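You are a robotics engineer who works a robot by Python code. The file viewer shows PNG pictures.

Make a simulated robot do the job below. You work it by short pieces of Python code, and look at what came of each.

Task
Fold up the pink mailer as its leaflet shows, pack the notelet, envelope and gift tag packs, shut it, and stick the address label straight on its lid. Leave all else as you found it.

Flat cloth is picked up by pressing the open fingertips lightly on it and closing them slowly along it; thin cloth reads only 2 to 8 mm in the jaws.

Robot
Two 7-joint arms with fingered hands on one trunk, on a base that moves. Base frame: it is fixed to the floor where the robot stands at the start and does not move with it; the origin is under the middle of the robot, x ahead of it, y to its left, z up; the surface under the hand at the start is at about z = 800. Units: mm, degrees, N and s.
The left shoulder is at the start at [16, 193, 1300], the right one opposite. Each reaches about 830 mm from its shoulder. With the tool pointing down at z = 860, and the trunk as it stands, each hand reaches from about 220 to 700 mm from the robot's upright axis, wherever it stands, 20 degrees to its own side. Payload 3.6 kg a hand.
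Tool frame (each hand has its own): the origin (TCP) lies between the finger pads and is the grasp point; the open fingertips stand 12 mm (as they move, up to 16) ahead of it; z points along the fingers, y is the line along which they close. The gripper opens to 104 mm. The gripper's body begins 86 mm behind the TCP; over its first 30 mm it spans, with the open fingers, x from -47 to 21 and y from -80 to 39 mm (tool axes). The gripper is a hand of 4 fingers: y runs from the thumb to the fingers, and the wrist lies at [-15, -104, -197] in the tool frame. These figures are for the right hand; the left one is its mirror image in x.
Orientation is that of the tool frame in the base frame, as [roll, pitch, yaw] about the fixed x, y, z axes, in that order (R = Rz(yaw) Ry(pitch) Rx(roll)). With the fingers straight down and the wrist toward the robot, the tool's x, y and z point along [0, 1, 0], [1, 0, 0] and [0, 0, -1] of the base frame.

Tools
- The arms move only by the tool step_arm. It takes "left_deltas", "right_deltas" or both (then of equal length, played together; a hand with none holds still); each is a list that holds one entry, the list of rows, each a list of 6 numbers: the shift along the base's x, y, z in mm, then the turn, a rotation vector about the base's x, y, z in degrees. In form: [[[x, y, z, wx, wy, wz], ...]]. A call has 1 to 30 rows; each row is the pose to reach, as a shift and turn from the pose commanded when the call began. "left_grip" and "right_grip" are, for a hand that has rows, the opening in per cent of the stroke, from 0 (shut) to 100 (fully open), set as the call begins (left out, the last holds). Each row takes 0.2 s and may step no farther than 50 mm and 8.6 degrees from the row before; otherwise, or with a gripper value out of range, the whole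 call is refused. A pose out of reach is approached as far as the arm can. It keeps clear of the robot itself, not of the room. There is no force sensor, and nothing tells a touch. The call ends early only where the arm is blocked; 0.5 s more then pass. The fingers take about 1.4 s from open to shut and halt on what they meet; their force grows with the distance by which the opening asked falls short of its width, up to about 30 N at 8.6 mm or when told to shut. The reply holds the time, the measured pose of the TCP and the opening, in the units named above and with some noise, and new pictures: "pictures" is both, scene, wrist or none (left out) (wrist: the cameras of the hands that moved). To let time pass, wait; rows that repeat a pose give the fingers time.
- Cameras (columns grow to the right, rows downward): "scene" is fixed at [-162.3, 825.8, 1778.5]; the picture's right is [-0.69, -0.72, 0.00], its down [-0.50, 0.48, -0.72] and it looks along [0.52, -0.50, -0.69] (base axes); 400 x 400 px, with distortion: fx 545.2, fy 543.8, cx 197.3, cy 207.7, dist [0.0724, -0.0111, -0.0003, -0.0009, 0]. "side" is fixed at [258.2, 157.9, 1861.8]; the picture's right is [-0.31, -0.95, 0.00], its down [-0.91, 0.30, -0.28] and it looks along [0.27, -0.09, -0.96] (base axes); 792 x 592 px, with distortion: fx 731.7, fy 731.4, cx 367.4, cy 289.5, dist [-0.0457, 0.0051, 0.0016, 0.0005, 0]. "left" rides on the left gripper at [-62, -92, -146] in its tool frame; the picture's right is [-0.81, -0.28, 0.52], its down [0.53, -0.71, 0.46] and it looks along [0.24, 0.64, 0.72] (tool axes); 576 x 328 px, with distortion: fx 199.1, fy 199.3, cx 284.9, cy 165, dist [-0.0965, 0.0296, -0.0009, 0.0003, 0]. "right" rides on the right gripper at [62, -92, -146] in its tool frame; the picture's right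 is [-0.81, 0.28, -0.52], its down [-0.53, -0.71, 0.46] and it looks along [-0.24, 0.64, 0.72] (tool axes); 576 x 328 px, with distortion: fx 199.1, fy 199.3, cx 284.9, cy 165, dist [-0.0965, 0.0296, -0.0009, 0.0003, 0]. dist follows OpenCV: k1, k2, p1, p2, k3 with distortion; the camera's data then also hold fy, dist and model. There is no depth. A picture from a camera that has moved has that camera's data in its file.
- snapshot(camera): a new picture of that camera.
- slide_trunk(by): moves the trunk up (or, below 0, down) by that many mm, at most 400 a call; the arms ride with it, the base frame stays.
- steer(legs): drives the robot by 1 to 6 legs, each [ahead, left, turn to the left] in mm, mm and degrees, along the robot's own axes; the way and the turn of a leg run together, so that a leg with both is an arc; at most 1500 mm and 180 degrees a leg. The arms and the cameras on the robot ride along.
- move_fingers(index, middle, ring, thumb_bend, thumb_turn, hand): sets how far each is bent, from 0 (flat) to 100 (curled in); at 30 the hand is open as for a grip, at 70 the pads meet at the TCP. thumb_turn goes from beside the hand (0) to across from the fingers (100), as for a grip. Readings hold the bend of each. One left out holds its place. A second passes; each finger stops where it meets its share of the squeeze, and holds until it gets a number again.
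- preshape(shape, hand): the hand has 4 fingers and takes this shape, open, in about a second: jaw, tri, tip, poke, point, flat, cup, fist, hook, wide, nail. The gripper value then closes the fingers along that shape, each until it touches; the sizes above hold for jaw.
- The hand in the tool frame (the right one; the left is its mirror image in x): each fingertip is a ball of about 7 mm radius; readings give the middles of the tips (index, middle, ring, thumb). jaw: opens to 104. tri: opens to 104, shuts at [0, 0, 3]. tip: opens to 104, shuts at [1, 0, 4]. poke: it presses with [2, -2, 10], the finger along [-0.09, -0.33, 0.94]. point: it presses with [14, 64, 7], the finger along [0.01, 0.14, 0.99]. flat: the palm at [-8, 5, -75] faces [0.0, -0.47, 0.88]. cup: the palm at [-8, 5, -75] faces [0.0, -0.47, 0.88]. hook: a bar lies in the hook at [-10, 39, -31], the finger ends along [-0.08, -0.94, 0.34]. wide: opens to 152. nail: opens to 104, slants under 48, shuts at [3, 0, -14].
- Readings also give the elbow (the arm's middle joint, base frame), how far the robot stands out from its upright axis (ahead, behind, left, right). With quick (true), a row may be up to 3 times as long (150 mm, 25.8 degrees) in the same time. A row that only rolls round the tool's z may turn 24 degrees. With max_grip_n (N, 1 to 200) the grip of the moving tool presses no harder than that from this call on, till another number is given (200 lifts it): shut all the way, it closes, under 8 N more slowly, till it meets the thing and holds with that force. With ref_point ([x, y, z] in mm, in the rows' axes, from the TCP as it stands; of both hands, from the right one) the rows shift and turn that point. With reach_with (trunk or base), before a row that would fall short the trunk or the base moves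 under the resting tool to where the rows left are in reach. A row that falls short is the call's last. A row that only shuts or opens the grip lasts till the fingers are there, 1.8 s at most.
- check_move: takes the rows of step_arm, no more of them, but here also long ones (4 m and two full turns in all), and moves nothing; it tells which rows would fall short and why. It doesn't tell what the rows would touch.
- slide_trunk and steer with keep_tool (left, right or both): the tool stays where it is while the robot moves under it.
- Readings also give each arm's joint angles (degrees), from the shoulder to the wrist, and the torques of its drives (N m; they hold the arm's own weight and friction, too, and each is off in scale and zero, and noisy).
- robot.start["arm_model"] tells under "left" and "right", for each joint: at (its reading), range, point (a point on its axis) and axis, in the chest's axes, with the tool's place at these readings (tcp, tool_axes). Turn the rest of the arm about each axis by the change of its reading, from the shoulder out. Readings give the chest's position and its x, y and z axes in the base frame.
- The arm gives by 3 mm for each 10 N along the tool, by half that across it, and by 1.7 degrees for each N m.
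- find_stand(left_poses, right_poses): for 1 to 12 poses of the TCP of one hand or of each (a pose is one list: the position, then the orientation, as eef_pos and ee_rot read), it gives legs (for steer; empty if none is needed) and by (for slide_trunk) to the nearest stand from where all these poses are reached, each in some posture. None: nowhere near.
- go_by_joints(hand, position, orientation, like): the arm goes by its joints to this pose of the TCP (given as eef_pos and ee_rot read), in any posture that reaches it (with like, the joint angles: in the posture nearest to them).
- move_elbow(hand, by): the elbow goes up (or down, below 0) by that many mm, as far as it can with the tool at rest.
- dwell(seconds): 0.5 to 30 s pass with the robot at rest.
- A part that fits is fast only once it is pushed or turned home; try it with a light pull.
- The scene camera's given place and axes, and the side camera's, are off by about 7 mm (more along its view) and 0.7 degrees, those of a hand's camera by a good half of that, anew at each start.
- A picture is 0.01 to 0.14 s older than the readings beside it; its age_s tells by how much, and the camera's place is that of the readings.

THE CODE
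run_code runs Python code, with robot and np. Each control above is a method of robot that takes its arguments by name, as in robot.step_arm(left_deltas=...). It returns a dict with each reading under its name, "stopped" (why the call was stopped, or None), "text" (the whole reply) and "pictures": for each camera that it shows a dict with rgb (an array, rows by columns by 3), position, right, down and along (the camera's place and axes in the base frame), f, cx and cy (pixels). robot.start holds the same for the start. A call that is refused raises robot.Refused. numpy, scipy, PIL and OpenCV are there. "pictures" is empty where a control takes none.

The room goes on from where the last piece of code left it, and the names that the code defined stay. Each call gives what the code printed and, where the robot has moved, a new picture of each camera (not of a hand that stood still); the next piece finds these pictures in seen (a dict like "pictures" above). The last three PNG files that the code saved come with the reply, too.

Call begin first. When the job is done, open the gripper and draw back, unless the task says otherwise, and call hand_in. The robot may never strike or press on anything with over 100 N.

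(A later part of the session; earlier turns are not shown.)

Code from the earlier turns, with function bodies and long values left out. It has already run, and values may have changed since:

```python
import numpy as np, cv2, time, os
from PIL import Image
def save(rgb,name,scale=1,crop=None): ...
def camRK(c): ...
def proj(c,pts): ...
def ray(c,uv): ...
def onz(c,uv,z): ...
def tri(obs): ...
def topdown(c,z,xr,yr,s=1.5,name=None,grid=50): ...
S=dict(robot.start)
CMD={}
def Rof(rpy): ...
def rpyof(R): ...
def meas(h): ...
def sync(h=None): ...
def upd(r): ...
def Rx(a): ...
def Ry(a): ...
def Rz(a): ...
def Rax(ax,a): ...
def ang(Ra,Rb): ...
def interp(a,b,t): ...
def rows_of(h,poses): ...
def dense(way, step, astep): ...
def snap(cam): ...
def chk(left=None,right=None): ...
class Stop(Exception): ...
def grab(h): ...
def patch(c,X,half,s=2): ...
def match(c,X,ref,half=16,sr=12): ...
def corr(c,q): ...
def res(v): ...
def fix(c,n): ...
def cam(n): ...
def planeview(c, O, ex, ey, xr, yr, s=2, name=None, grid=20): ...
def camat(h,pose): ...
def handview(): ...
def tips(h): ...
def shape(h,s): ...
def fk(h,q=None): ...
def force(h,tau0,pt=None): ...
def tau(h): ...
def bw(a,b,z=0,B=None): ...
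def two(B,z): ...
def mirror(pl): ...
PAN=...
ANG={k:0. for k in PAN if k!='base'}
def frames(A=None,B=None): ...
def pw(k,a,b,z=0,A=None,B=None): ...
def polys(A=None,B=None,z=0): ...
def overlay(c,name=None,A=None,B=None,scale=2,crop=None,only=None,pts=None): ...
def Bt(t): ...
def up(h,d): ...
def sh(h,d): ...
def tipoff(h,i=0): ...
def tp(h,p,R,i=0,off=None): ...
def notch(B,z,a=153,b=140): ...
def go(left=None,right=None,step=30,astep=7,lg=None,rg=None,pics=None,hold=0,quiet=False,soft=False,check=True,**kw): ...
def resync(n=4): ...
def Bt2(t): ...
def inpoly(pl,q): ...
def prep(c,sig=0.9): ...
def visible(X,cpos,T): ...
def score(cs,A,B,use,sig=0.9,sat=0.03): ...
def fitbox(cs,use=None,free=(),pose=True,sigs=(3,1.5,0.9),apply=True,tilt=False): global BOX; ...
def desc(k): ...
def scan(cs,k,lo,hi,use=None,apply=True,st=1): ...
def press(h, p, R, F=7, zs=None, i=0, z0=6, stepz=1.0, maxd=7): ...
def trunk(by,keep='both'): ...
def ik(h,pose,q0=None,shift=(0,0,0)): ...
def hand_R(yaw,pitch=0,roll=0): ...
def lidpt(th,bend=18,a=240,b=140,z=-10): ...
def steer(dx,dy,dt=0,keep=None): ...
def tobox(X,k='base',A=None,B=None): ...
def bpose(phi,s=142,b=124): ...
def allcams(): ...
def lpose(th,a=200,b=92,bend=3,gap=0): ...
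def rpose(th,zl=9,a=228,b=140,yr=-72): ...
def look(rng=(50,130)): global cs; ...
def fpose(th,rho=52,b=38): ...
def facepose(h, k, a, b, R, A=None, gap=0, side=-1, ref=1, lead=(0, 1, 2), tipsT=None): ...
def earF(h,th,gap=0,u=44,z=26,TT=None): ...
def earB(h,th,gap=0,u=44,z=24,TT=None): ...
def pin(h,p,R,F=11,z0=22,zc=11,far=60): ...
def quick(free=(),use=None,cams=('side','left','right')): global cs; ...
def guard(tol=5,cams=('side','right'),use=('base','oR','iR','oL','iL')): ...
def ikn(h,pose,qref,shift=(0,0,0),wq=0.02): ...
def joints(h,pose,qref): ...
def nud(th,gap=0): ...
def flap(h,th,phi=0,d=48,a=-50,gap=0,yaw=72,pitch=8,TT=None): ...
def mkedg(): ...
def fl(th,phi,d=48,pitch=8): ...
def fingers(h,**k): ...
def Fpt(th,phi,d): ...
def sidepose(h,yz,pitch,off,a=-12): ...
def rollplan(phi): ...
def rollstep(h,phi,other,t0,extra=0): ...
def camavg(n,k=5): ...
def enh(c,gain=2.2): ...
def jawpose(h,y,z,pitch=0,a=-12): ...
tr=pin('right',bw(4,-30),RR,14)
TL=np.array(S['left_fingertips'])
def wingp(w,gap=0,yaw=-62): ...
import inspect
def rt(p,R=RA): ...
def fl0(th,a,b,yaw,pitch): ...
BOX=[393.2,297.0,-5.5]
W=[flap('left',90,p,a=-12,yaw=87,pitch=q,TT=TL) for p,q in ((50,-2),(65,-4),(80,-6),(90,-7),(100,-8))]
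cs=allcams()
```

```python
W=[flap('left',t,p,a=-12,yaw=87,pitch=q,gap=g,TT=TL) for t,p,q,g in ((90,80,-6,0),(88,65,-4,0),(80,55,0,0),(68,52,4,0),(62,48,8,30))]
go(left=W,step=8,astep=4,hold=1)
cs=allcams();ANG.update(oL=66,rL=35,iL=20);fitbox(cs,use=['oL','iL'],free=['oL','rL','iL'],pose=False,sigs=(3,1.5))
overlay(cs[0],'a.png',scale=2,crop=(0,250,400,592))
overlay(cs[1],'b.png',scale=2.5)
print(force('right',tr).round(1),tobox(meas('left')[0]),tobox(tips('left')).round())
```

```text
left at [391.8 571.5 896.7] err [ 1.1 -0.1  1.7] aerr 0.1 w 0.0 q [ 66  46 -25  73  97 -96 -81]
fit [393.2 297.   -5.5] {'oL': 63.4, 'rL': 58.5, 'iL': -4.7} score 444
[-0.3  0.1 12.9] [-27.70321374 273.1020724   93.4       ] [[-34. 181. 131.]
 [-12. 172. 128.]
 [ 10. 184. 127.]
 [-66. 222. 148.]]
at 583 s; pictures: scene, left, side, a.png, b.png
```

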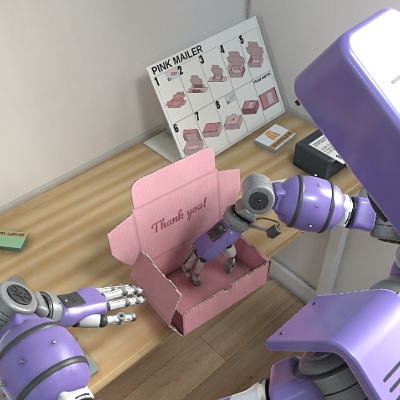

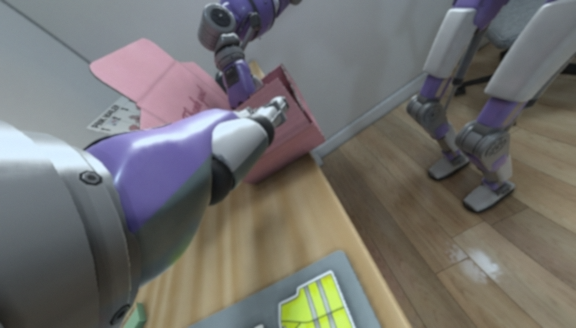

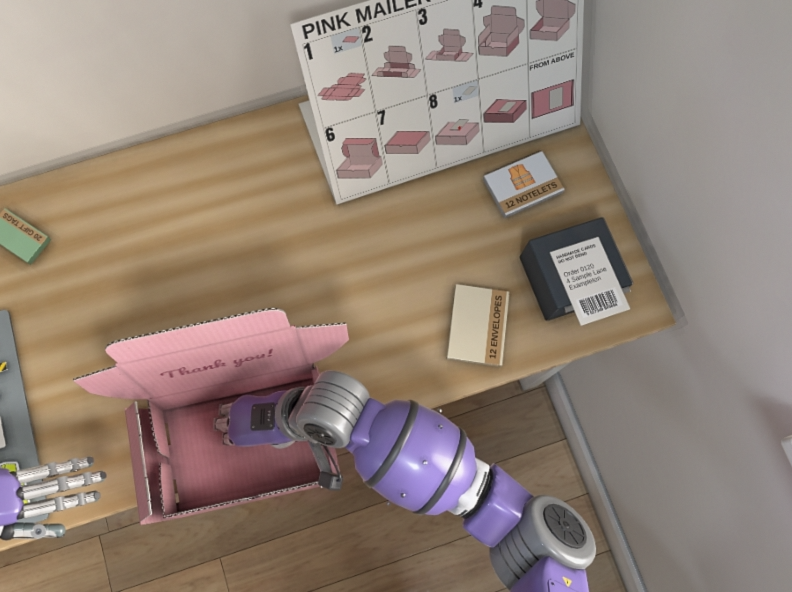

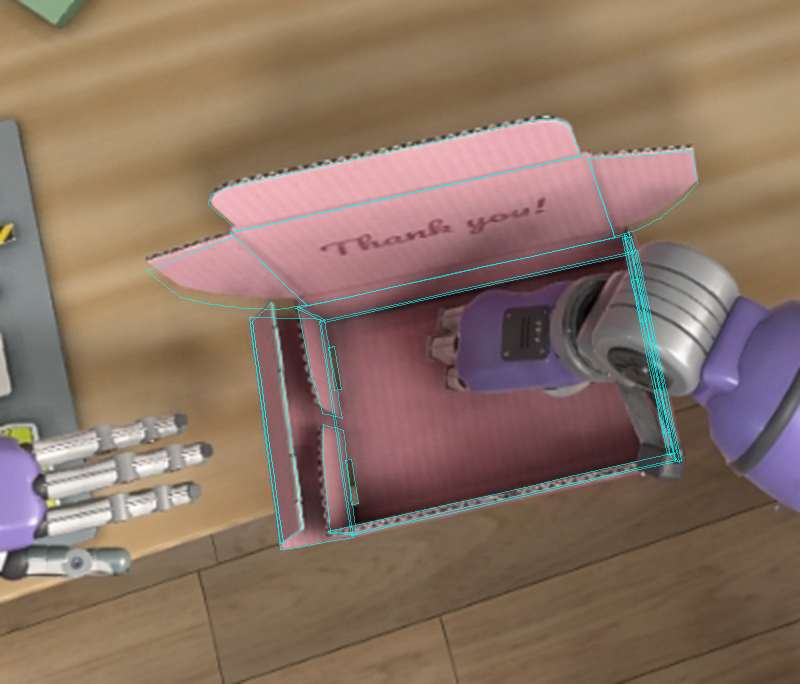

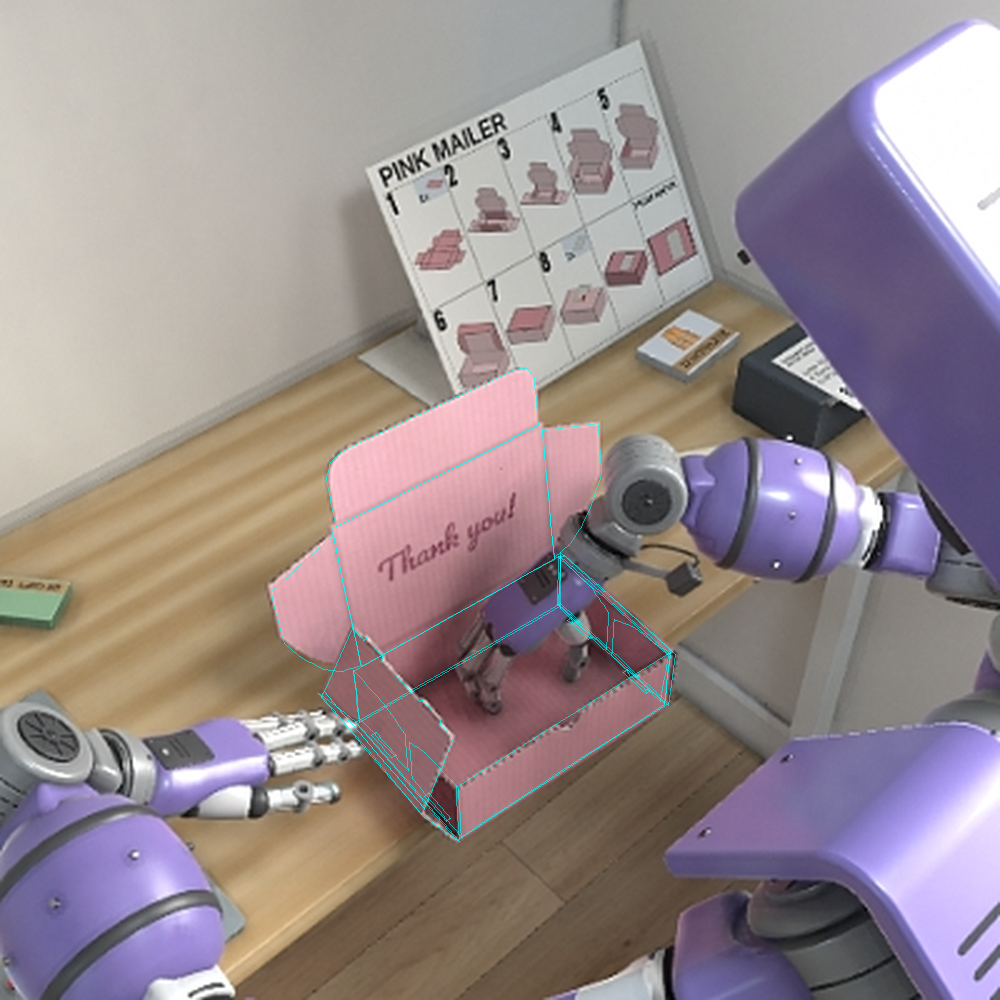

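```python
h='left'
shape(h,'jaw');fingers(h,index=30,middle=30,ring=30,thumb_bend=64,thumb_turn=100)
TH=tipoff(h,3);FG=(tipoff(h,0)+tipoff(h,1))/2;print(TH,FG)
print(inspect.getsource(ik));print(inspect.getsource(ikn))
PS=[sidepose(h,Fpt(58,50,48)+[-12,5],33,FG)]+[sidepose(h,Fpt(t,p,48),33,FG) for t,p in ((66,55),(80,55),(90,68),(90,95))]+[sidepose(h,rollplan(p)[0],rollplan(p)[2],TH) for p in (105,129,160)]+[jawpose(h,13,39),jawpose(h,13,14.5)]
for P in PS: print(P[0].round(),ikn(h,*P) if ikn.__code__.co_argcount>=3 else ikn(h,P))
```

```text
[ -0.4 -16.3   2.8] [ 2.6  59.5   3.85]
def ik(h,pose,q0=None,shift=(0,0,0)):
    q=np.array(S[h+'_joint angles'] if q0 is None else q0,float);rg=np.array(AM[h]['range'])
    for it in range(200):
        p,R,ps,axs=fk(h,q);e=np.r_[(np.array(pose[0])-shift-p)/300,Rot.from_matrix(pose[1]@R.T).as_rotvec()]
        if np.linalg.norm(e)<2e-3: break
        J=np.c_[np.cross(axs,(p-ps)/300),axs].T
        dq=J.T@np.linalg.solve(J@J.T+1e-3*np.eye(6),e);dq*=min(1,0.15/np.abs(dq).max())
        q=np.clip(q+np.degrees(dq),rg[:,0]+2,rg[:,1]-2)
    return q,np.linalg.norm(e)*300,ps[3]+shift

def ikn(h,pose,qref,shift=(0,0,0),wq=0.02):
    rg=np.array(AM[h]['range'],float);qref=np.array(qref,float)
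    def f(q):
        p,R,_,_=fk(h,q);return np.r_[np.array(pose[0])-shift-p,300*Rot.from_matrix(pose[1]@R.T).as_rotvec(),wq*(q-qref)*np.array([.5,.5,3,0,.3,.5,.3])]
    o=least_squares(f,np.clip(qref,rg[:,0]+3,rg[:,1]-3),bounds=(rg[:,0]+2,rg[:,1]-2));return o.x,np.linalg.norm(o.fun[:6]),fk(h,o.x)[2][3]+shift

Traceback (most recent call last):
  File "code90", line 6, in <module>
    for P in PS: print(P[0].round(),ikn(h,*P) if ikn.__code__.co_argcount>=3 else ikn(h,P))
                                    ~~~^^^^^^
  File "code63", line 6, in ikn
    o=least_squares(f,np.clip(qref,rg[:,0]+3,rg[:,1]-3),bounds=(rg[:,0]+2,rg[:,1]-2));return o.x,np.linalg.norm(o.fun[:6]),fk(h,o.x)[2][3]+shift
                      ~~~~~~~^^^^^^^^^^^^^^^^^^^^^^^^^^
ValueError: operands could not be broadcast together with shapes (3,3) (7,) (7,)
at 585 s; pictures: scene, left, side
```

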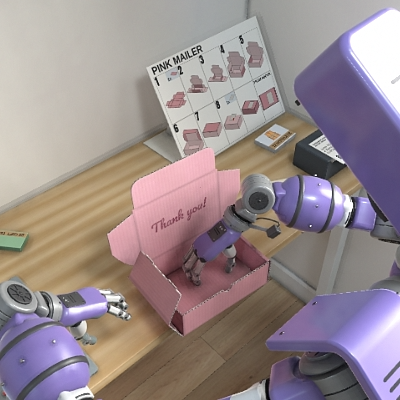

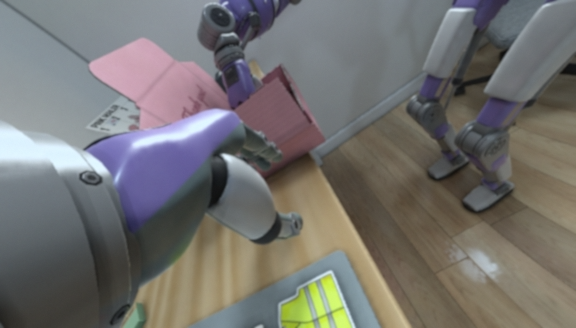

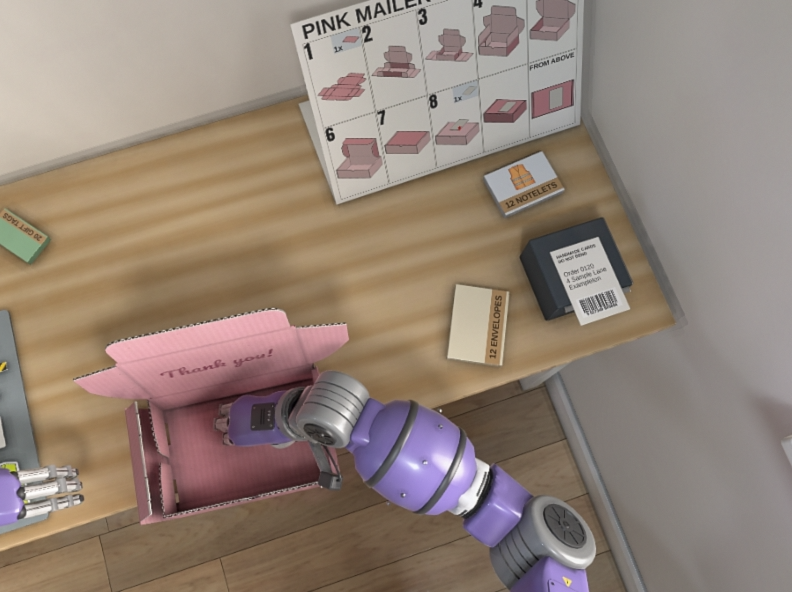

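```python
for shf in [(0,0,0),(50,0,0),(60,20,0)]:
    print(shf)
    q=np.array(S['left_joint angles'])
    for P in PS:
        q,e,el=ik(h,P,q,shift=np.array(shf));print(P[0].round(),q.round(),round(e,1),el.round())
print(chk(left=PS))
print(S['right_joint angles'], S['robot x, y, heading'], [ (k,S[k]) for k in S if 'stands' in k])
```

```text
(0, 0, 0)
[402. 511. 893.] [  67.   35.  -22.   54.  110. -101.  -93.] 0.1 [ 150.  656. 1020.]
[399. 479. 890.] [ 64.  34. -22.  61. 109. -97. -90.] 0.0 [ 144.  649. 1007.]
[396. 450. 889.] [ 62.  32. -22.  65. 109. -93. -87.] 0.0 [140. 642. 998.]
[393. 423. 875.] [ 61.  30. -23.  67. 107. -90. -86.] 0.0 [138. 631. 988.]
[392. 415. 853.] [ 60.  28. -24.  64. 106. -89. -89.] 0.0 [138. 623. 982.]
[392. 411. 851.] [ 60.  29. -27.  70. 102. -87. -84.] 0.0 [137. 627. 984.]
[392. 409. 847.] [ 63.  31. -34.  79.  90. -84. -73.] 0.0 [145. 634. 996.]
[392. 408. 843.] [ 66.  31. -38.  83.  83. -85. -66.] 0.0 [ 153.  633. 1003.]
[391. 403. 842.] [ 67.  31. -40.  84.  80. -85. -64.] 0.6 [ 157.  629. 1004.]
[391. 403. 818.] [ 65.  30. -41.  81.  80. -83. -67.] 0.0 [153. 625. 997.]
(50, 0, 0)
[402. 511. 893.] [ 54.  41. -17.  72. 114. -97. -88.] 0.1 [ 146.  684. 1000.]
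[399. 479. 890.] [ 53.  39. -18.  77. 113. -92. -85.] 0.0 [143. 676. 990.]
[396. 450. 889.] [ 51.  38. -19.  81. 112. -89. -82.] 0.0 [142. 669. 983.]
[393. 423. 875.] [ 50.  35. -21.  83. 110. -86. -82.] 0.0 [141. 657. 973.]
[392. 415. 853.] [ 50.  34. -22.  80. 108. -85. -84.] 0.0 [140. 649. 966.]
[392. 411. 851.] [ 51.  35. -24.  85. 103. -83. -80.] 0.0 [142. 654. 971.]
[392. 409. 847.] [ 55.  37. -31.  93.  91. -82. -68.] 0.0 [155. 660. 985.]
[392. 408. 843.] [ 58.  37. -37.  97.  83. -83. -60.] 0.0 [167. 658. 992.]
[391. 403. 842.] [ 59.  36. -38.  98.  80. -84. -58.] 0.0 [172. 654. 992.]
[391. 403. 818.] [ 58.  35. -39.  95.  79. -81. -61.] 0.0 [167. 650. 985.]
(60, 20, 0)
[402. 511. 893.] [ 51.  41. -17.  78. 114. -93. -85.] 0.2 [146. 704. 993.]
[399. 479. 890.] [ 50.  39. -18.  83. 113. -90. -82.] 0.0 [144. 695. 984.]
[396. 450. 889.] [ 49.  37. -19.  86. 111. -86. -80.] 0.0 [144. 686. 976.]
[393. 423. 875.] [ 49.  35. -21.  87. 108. -83. -79.] 0.0 [144. 674. 967.]
[392. 415. 853.] [ 48.  33. -23.  85. 107. -83. -82.] 0.0 [143. 666. 960.]
[392. 411. 851.] [ 49.  34. -25.  89. 102. -81. -77.] 0.0 [146. 670. 965.]
[392. 409. 847.] [ 54.  36. -33.  97.  89. -80. -64.] 0.0 [163. 676. 980.]
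[392. 408. 843.] [ 58.  36. -38. 100.  81. -82. -57.] 0.0 [177. 672. 987.]
[391. 403. 842.] [ 59.  35. -39. 101.  78. -83. -54.] 0.0 [182. 668. 987.]
[391. 403. 818.] [ 57.  34. -40.  98.  77. -81. -57.] 0.0 [177. 664. 980.]
every row is in reach
left fingertips at the last pose, as now bent (base frame): [[380.0, 345.0, 816.0], [397.0, 342.0, 815.0], [414.0, 341.0, 819.0], [393.0, 419.0, 816.0]]
[61.8, 25.2, -45.3, 91.9, 60.3, -68.6, -30.0] [-100.8, 290.8, 0.2] [('stands out', [562.0, 260.0, 503.0, 384.0])]
at 585 s; pictures: scene, side
```

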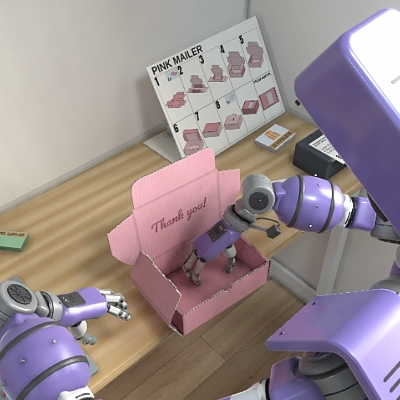

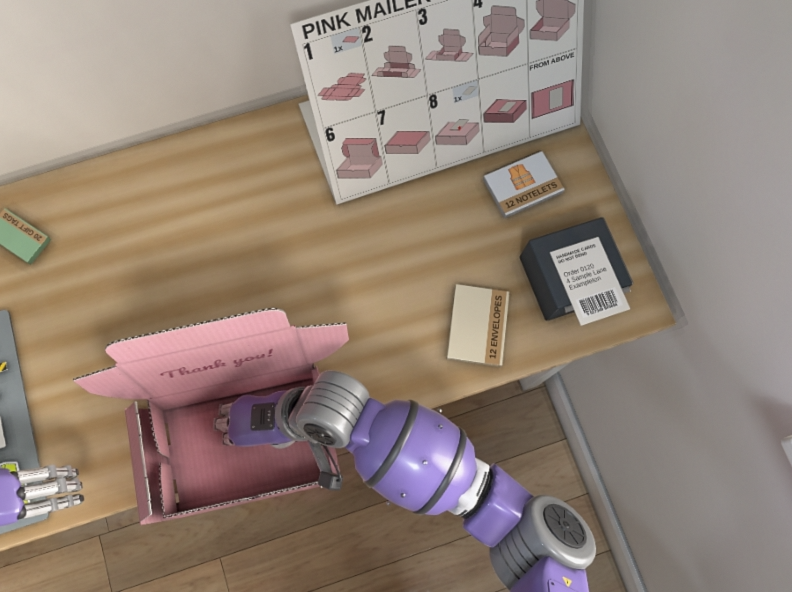

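```python
def yawed(P,off,d):
    p,R=P;X=p+R@off;R2=Rz(d)@R;return (X-R2@off,R2)
W=[yawed(sidepose(h,Fpt(58,50,48)+[-12,5],33,FG),FG,10),yawed(sidepose(h,Fpt(64,54,48),33,FG),FG,6),yawed(sidepose(h,Fpt(72,55,48),33,FG),FG,3)]+[sidepose(h,Fpt(t,p,48),33,FG) for t,p in ((80,55),(88,58),(90,68),(90,80),(90,95))]
go(left=W[0],step=15,astep=4)
go(left=W[1:],step=6,astep=3,hold=1)
print(tobox(tips(h)).round().tolist(),force('right',tr).round(1))
for p in (105,117,129): rollstep(h,p,'right',tr)
cs=allcams();ANG.update(oL=89,rL=80,iL=48);fitbox(cs,use=['base','F','oL','iL'],free=['oL','rL','iL'],pose=True,sigs=(2,1))
overlay(cs[0],'a.png',scale=2,crop=(0,250,400,592))
overlay(cs[3],'b.png',scale=2)
```

```text
left at [392.4 509.8 893. ] err [-0.3 -0.9  0.4] aerr 0.3 w 60.3 q [ 55  39 -15  70 111 -89 -84]
left at [392.1 415.8 854.7] err [-0.4  1.2  2.1] aerr 0.4 w 52.8 q [ 60  28 -24  64 106 -90 -89]
[[-19.0, 72.0, 74.0], [-2.0, 67.0, 81.0], [15.0, 68.0, 84.0], [-12.0, 129.0, 40.0]] [ 0.2  0.3 12. ]
105 bend 34 [33.0, 38.0, 34.0, 64.0, 100.0] tips [[-18.0, 65.0, 69.0], [-1.0, 69.0, 67.0], [16.0, 65.0, 74.0], [-10.0, 127.0, 39.0]] pin [-0.4  0.5 11.8]
117 bend 38 [28.0, 46.0, 39.0, 63.0, 100.0] tips [[-18.0, 55.0, 64.0], [-1.0, 74.0, 56.0], [17.0, 67.0, 62.0], [-9.0, 127.0, 40.0]] pin [-0.  -0.5 12.8]
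129 bend 44 [41.0, 48.0, 46.0, 63.0, 100.0] tips [[-18.0, 67.0, 51.0], [-3.0, 76.0, 50.0], [14.0, 73.0, 54.0], [-12.0, 127.0, 40.0]] pin [-0.3  0.2 12.2]
fit [393.7 298.2  -5.2] {'oL': 89.3, 'rL': 79.8, 'iL': 48.8} score 881
at 599 s; pictures: scene, left, side, a.png, b.png
```

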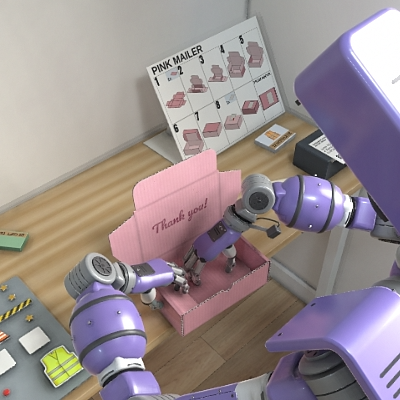

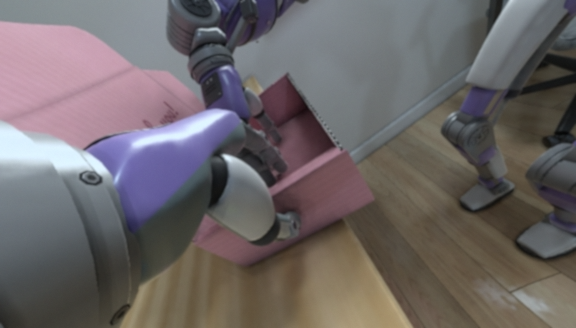

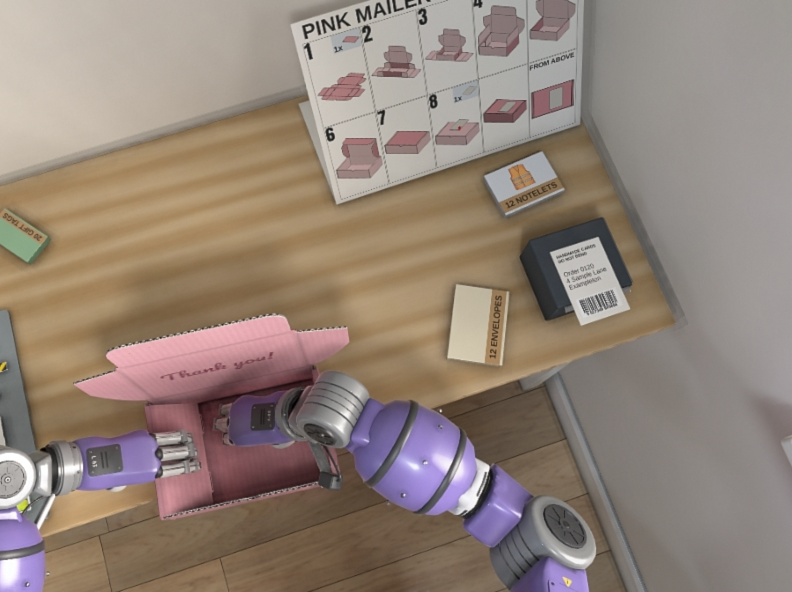

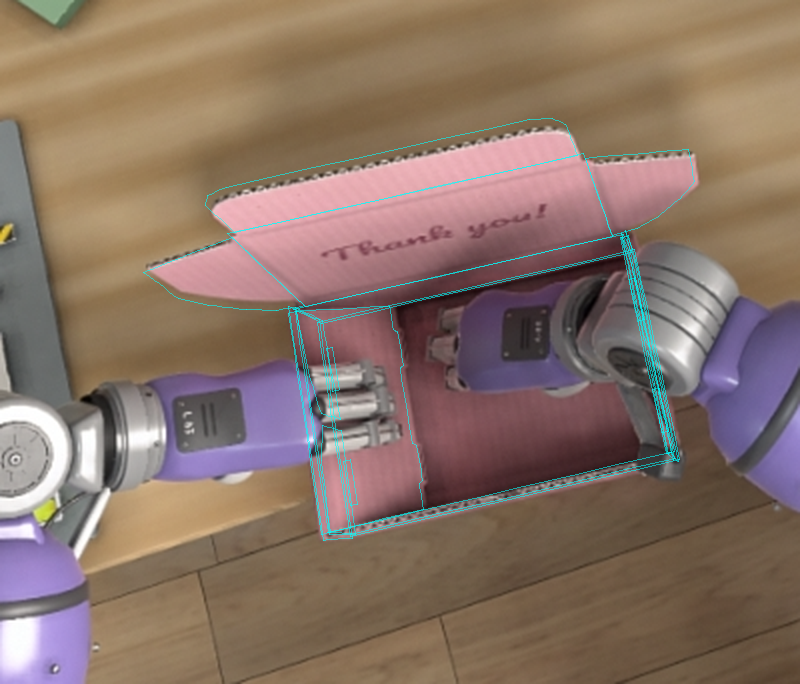

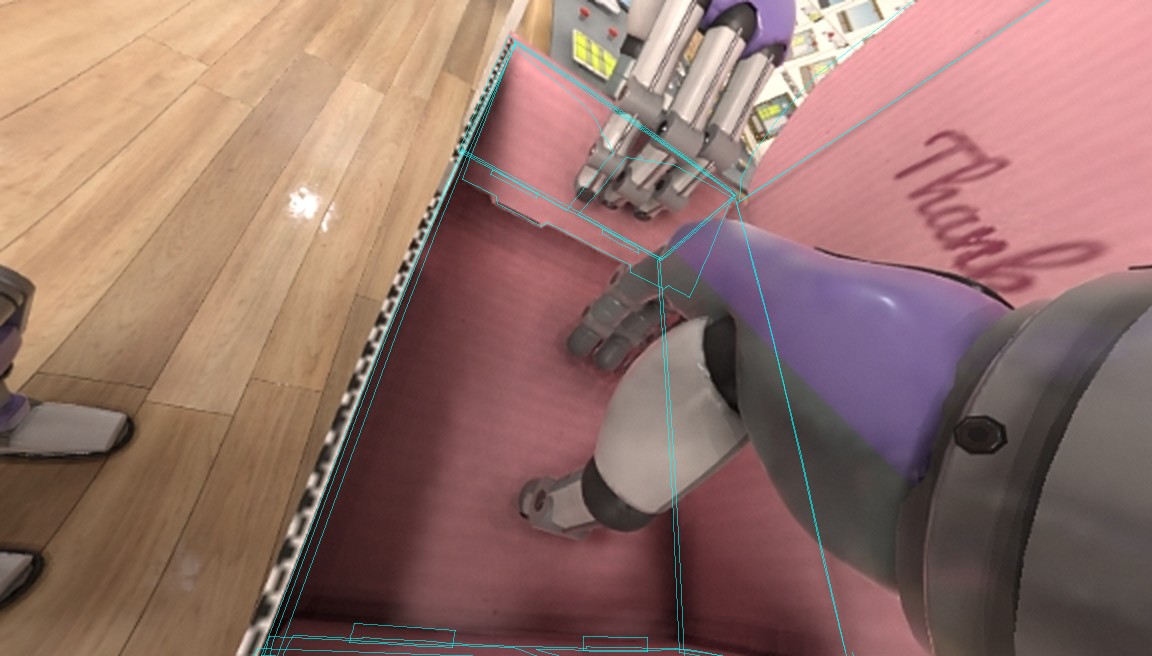

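```python
BOX=[393.3,297.4,-5.4]
for p in (140,150,160): rollstep(h,p,'right',tr)
cs=allcams();ANG.update(oL=89,rL=90,iL=68,lid=-6);fitbox(cs,use=['base','F','oL','iL','oR'],free=['oL','rL','iL'],pose=True,sigs=(2,1),apply=False)
overlay(cs[0],'a.png',scale=2,crop=(0,250,400,592))
overlay(cs[3],'b.png',scale=2)
```

```text
140 bend 50 [49.0, 48.0, 49.0, 63.0, 100.0] tips [[-18.0, 77.0, 45.0], [-1.0, 77.0, 43.0], [15.0, 76.0, 48.0], [-13.0, 127.0, 39.0]] pin [ 0.   0.4 11.7]
150 bend 55 [54.0, 54.0, 55.0, 63.0, 100.0] tips [[-19.0, 86.0, 40.0], [-0.0, 86.0, 40.0], [14.0, 85.0, 44.0], [-12.0, 128.0, 39.0]] pin [-0.2 -0.4 12.1]
160 bend 60 [59.0, 59.0, 60.0, 63.0, 100.0] tips [[-16.0, 90.0, 39.0], [-0.0, 90.0, 38.0], [17.0, 90.0, 43.0], [-12.0, 125.0, 40.0]] pin [-0.4 -0.6 12.5]
fit [394.  297.9  -5. ] {'oL': 89.6, 'rL': 86.8, 'iL': 68.5} score 950
at 604 s; pictures: scene, left, side, a.png, b.png
```

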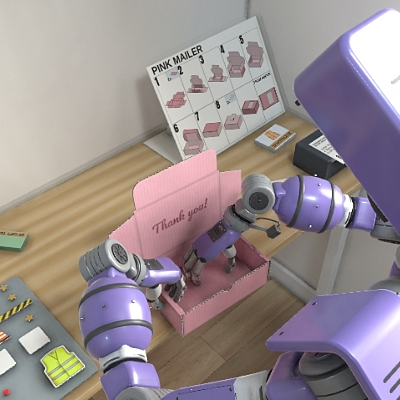

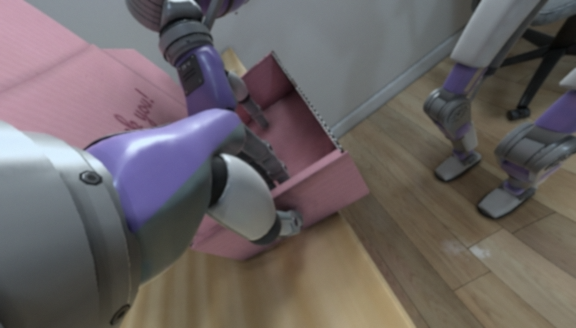

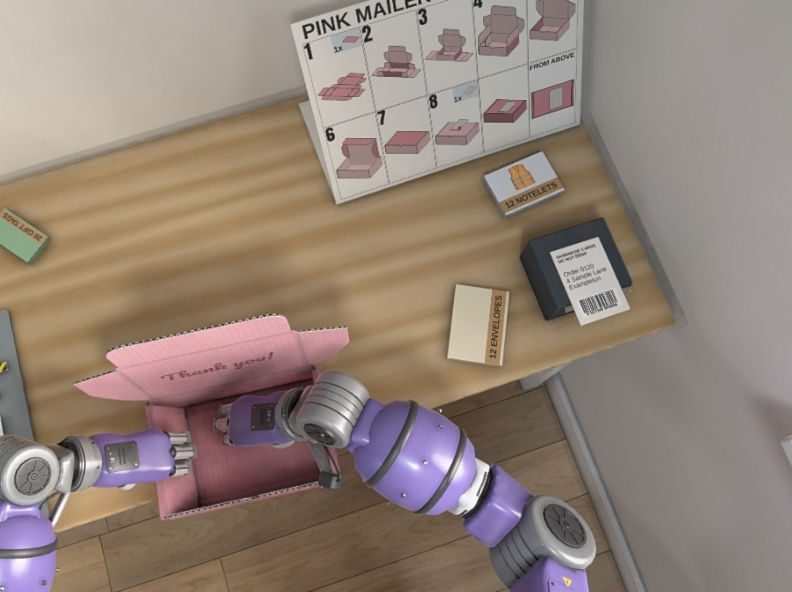

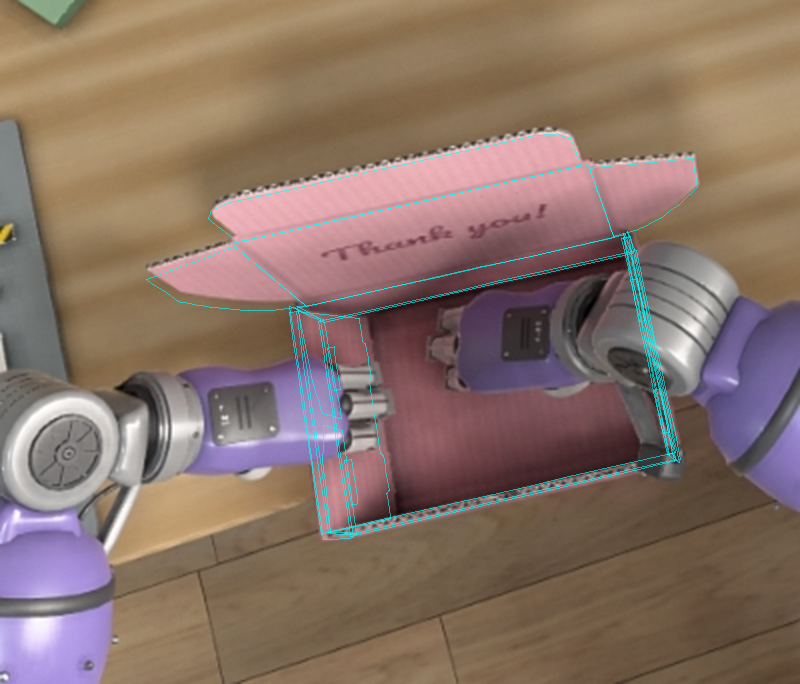

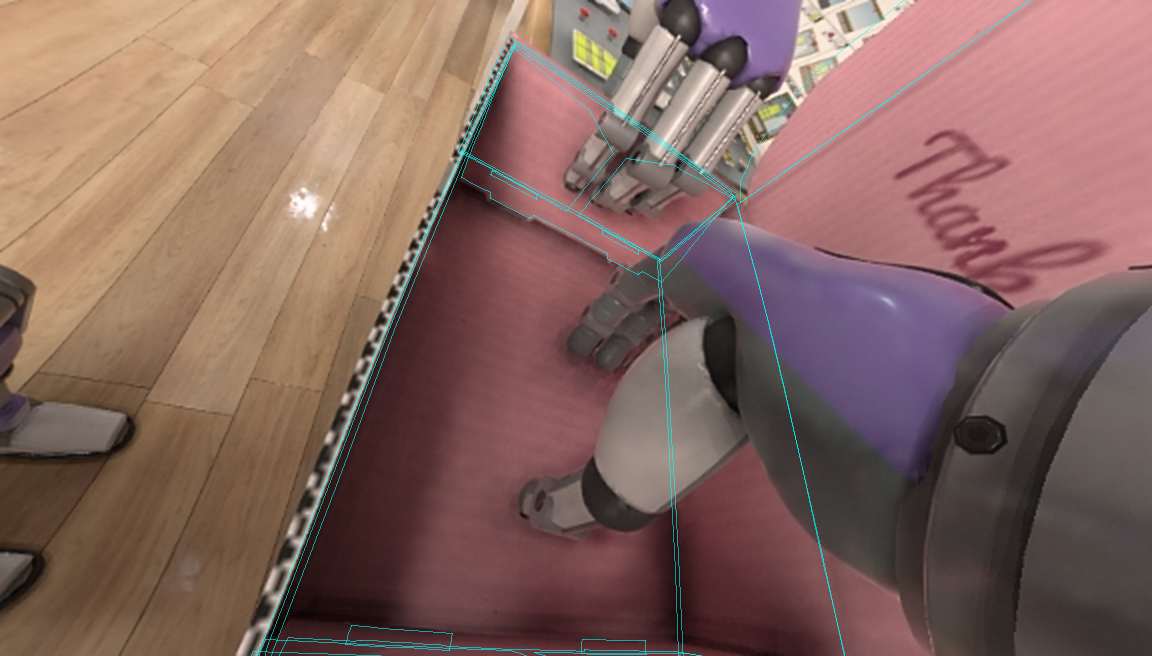

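```python
go(left=jawpose(h,13,39),lg=30,step=4,astep=3,hold=3);print(tobox(tips(h)).round().tolist(),force('right',tr).round(1))
go(left=jawpose(h,13,14.5),step=4,hold=1);print(tobox(tips(h)).round().tolist(),force('right',tr).round(1))
go(left=jawpose(h,11,14),lg=20,step=1,hold=3);print(tobox(tips(h)).round().tolist(),force('right',tr).round(1))
cs=allcams();ANG.update(oL=89,rL=90,iL=76);fitbox(cs,use=['base','F','oL','iL','oR'],free=['oL','rL','iL'],pose=True,sigs=(2,1),apply=False)
overlay(cs[0],'a.png',scale=2,crop=(0,250,400,592))
overlay(cs[3],'b.png',scale=2)
```

```text
left at [391.3 403.1 842.8] err [0.1 0.  0.5] aerr 0.2 w 33.3 q [ 67  31 -40  84  81 -85 -64]
[[-18.0, 78.0, 35.0], [-0.0, 78.0, 35.0], [15.0, 82.0, 39.0], [-13.0, 126.0, 36.0]] [-0.1  0.1 12.1]
left at [390.7 404.7 818.9] err [-0.5  1.6  1.1] aerr 0.2 w 32.2 q [ 66  30 -40  81  80 -83 -67]
[[-18.0, 84.0, 12.0], [-1.0, 82.0, 13.0], [16.0, 84.0, 16.0], [-12.0, 127.0, 13.0]] [-0.5 -0.6 12.7]
left at [392.4 406.4 817.7] err [1.  1.3 0.4] aerr 0.2 w 24.8 q [ 65  30 -40  81  80 -83 -67]
[[-17.0, 92.0, 11.0], [-0.0, 90.0, 12.0], [16.0, 91.0, 15.0], [-12.0, 122.0, 14.0]] [ 0.4 -1.8 12.7]
fit [394.2 292.5  -5. ] {'oL': 87.3, 'rL': 78.7, 'iL': 93.3} score 921
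at 609 s; pictures: scene, left, side, a.png, b.png
```

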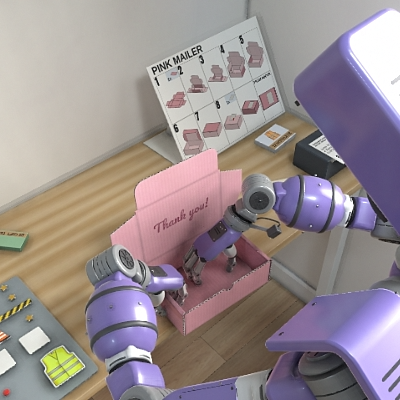

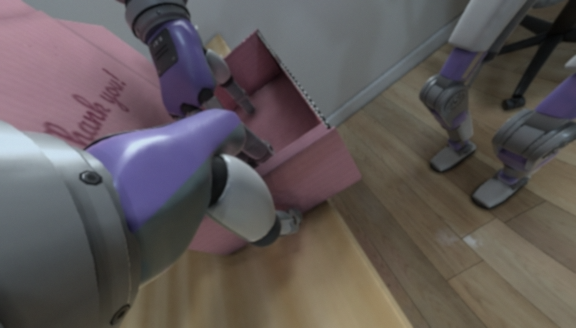

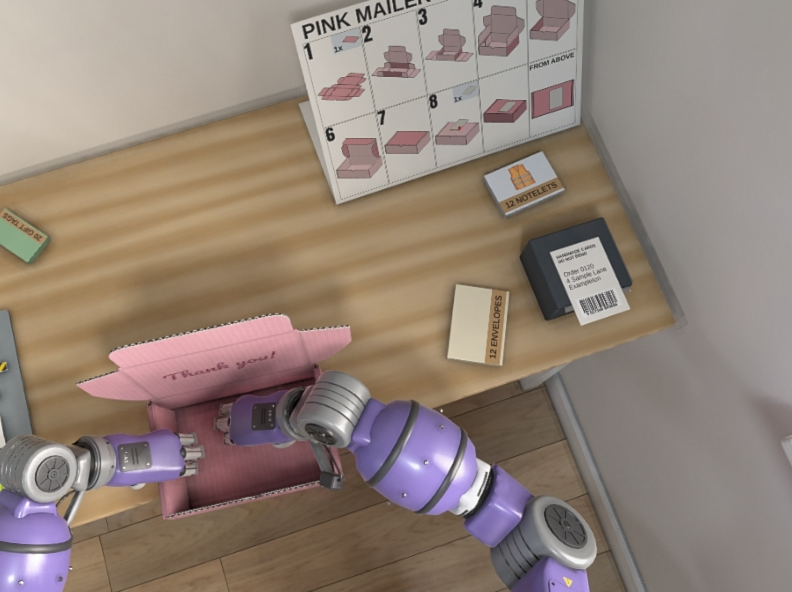

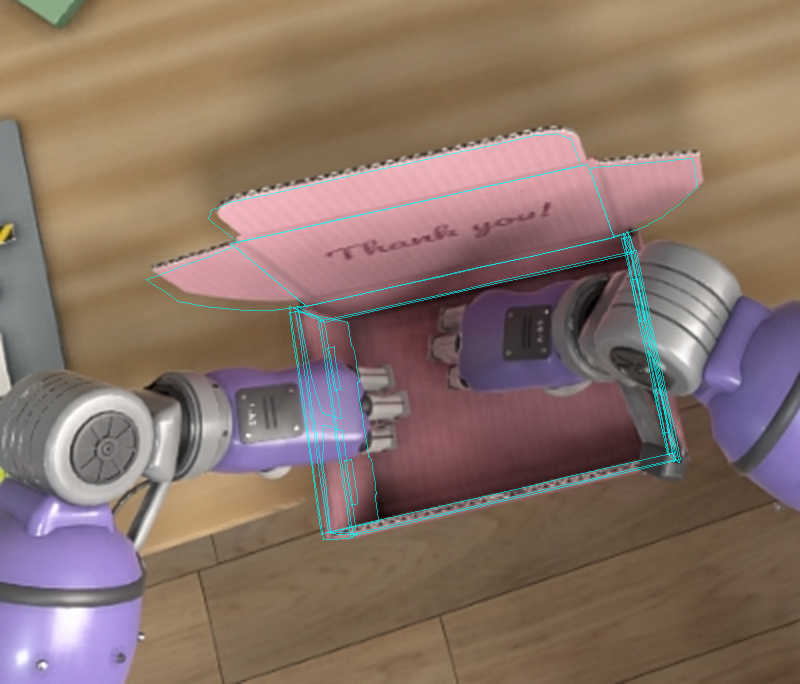

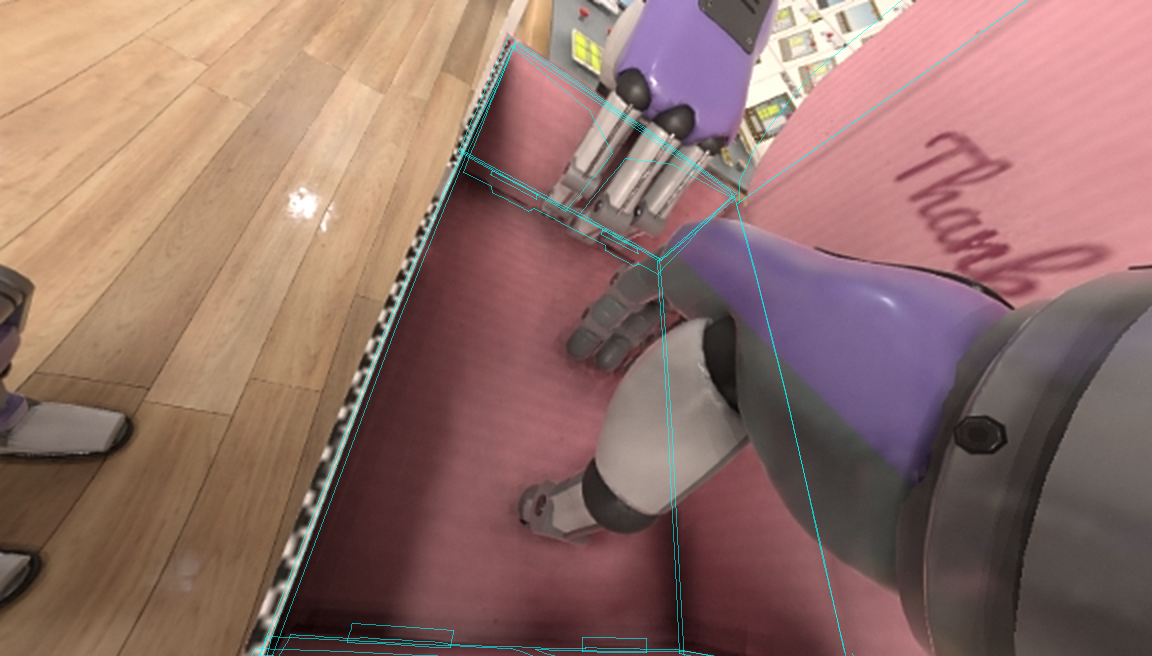

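```python
go(left=jawpose(h,9,14),lg=0,step=1,hold=5);print(tobox(tips(h)).round().tolist(),force('right',tr).round(1),S['left_width'])
c1=cam('right')
go(left=jawpose(h,9,14),lg=16,hold=3);go(left=jawpose(h,9,14),lg=45,hold=4)
go(left=jawpose(h,9,100),step=12,hold=1)
cs=allcams();ANG.update(oL=90,rL=90,iL=90);fitbox(cs,use=['base','F','oL','iL','oR','B'],free=[],pose=True,sigs=(3,2,1))
overlay(cs[0],'a.png',scale=2,crop=(0,250,400,592))
overlay(cs[3],'b.png',scale=2)
Image.fromarray(np.vstack([c1['rgb'][:200,180:460],cs[3]['rgb'][:200,180:460]])).resize((840,1200),Image.LANCZOS).save('c.png')
```

```text
left at [391.3 408.9 817. ] err [-0.3  1.9 -0.3] aerr 0.1 w 13.9 q [ 65  30 -40  81  80 -83 -68]
[[-19.0, 98.0, 11.0], [-3.0, 99.0, 11.0], [14.0, 97.0, 13.0], [-13.0, 117.0, 13.0]] [-0.  -2.  12.9] 13.9
left at [392.  407.1 817.8] err [0.4 0.1 0.5] aerr 0.2 w 16.5 q [ 65  30 -40  81  80 -83 -68]
left at [392.2 407.2 817.7] err [0.6 0.2 0.4] aerr 0.2 w 45.3 q [ 65  30 -40  81  80 -83 -68]
left at [392.5 407.4 903.1] err [ 0.9  0.4 -0.2] aerr 0.1 w 45.3 q [ 71  32 -38  89  84 -91 -58]
fit [393.8 291.5  -5.1] {} score 1105
at 616 s; pictures: scene, left, side, a.png, b.png, c.png
```

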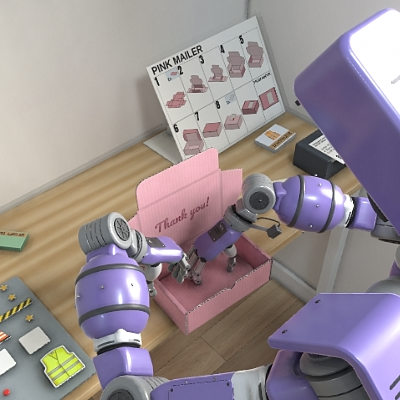

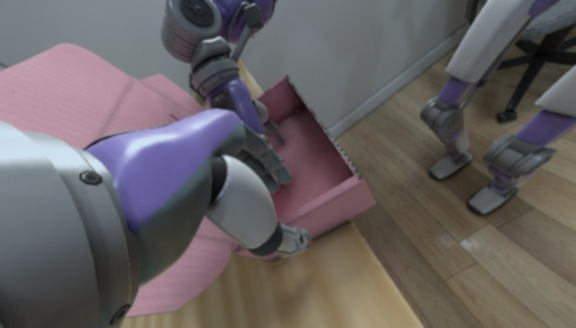

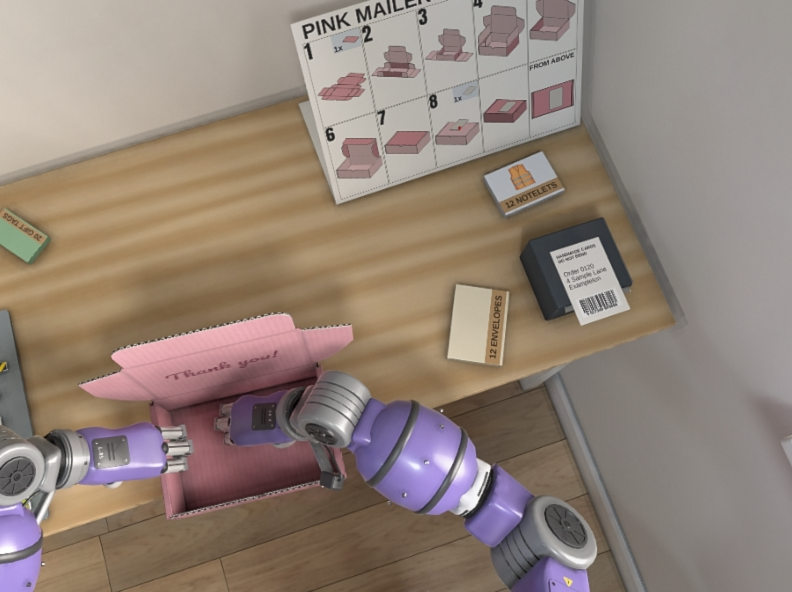

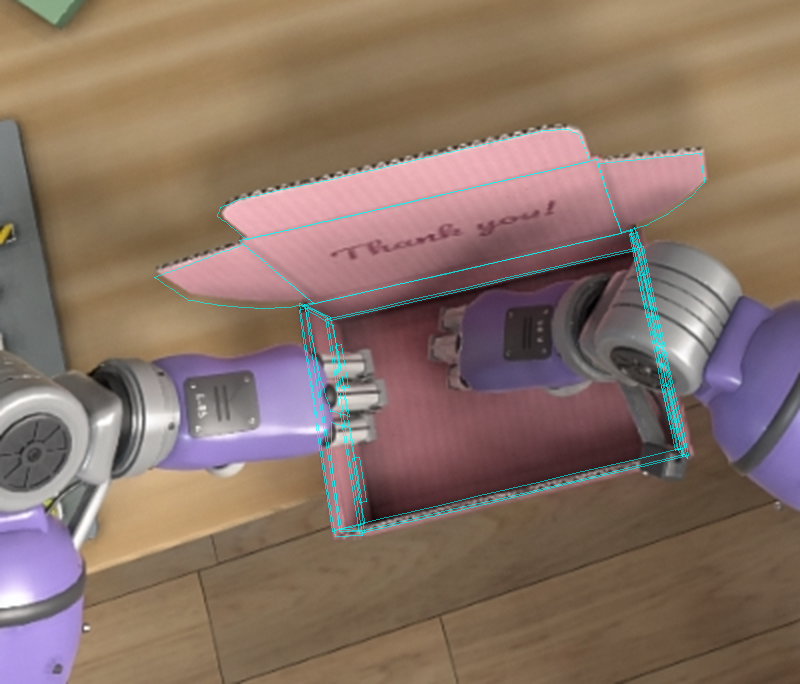

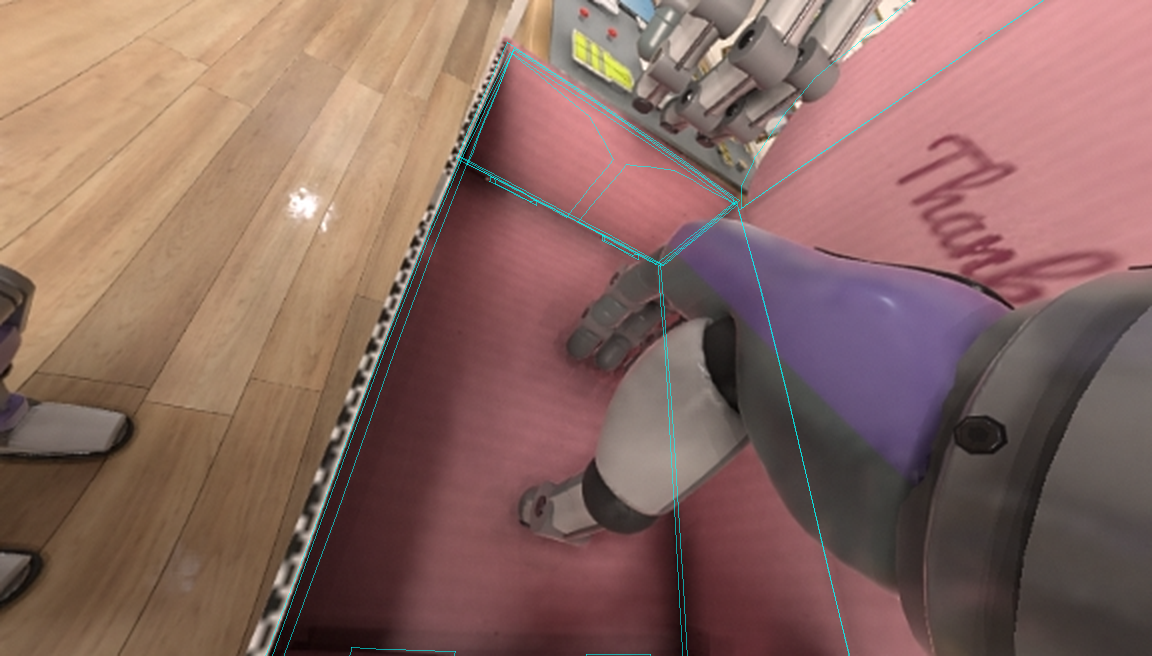

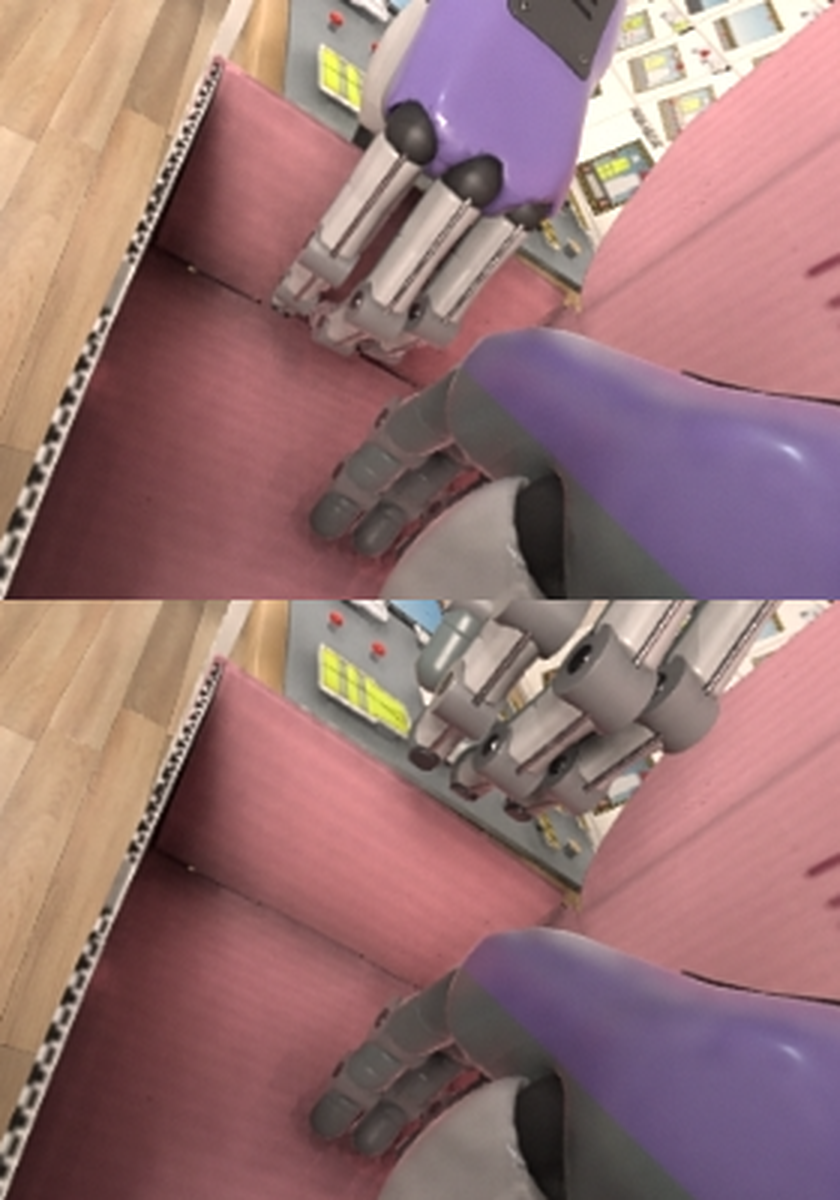

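```python
p,R=CMD['right']
go(right=(p+[0,0,12],R),step=4,hold=1)
go(right=(p+[-10,0,110],R),step=15,hold=1)
cs=allcams();fitbox(cs,use=['base','F','oL','iL','oR','iR','B','lid','T','wL','wR'],free=['lid','T','wL','wR'],pose=True,sigs=(2,1))
overlay(cs[0],'a.png',scale=2,crop=(0,250,400,592))
overlay(cs[1],'b.png',scale=2.5)
for k in ['lid','T','wL','wR','F','B']: print(k,PAN[k])
```

```text
right at [394.7 266.5 820.5] err [ 0.7 -0.   0.5] aerr 0.2 w 66.2 q [ 62  26 -45  93  60 -69 -29]
right at [384.3 267.1 917.4] err [ 0.3  0.6 -0.6] aerr 0.3 w 66.2 q [ 69  28 -42 104  64 -81 -19]
fit [391.8 291.6  -5.5] {'lid': -7.6, 'T': 6.7, 'wL': -0.3, 'wR': 2.6} score 1659
lid ('B', (147, 0), (0, -1, 0), [(147, -107), (147, 107), (297, 107), (297, -107)])
T ('lid', (297, 0), (0, -1, 0), [(297, -103), (297, 103), (345, 103), (357, 97), (362, 85), (362, -85), (357, -97), (345, -103)])
wL ('lid', (0, 107), (1, 0, 0), [(149, 107), (153, 125), (166, 141), (190, 158), (213, 169), (268, 169), (290, 107)])
wR ('lid', (0, -107), (-1, 0, 0), [(149, -107), (153, -125), (166, -141), (190, -158), (213, -169), (268, -169), (290, -107)])
F ('base', (-76.5, 0), (0, 1, 0), [(-76.5, -115), (-76.5, 115), (-147, 115), (-147, -115)])
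B ('base', (76.5, 0), (0, -1, 0), [(76.5, -115), (76.5, 115), (147, 115), (147, -115)])
at 620 s; pictures: scene, right, side, a.png, b.png
```

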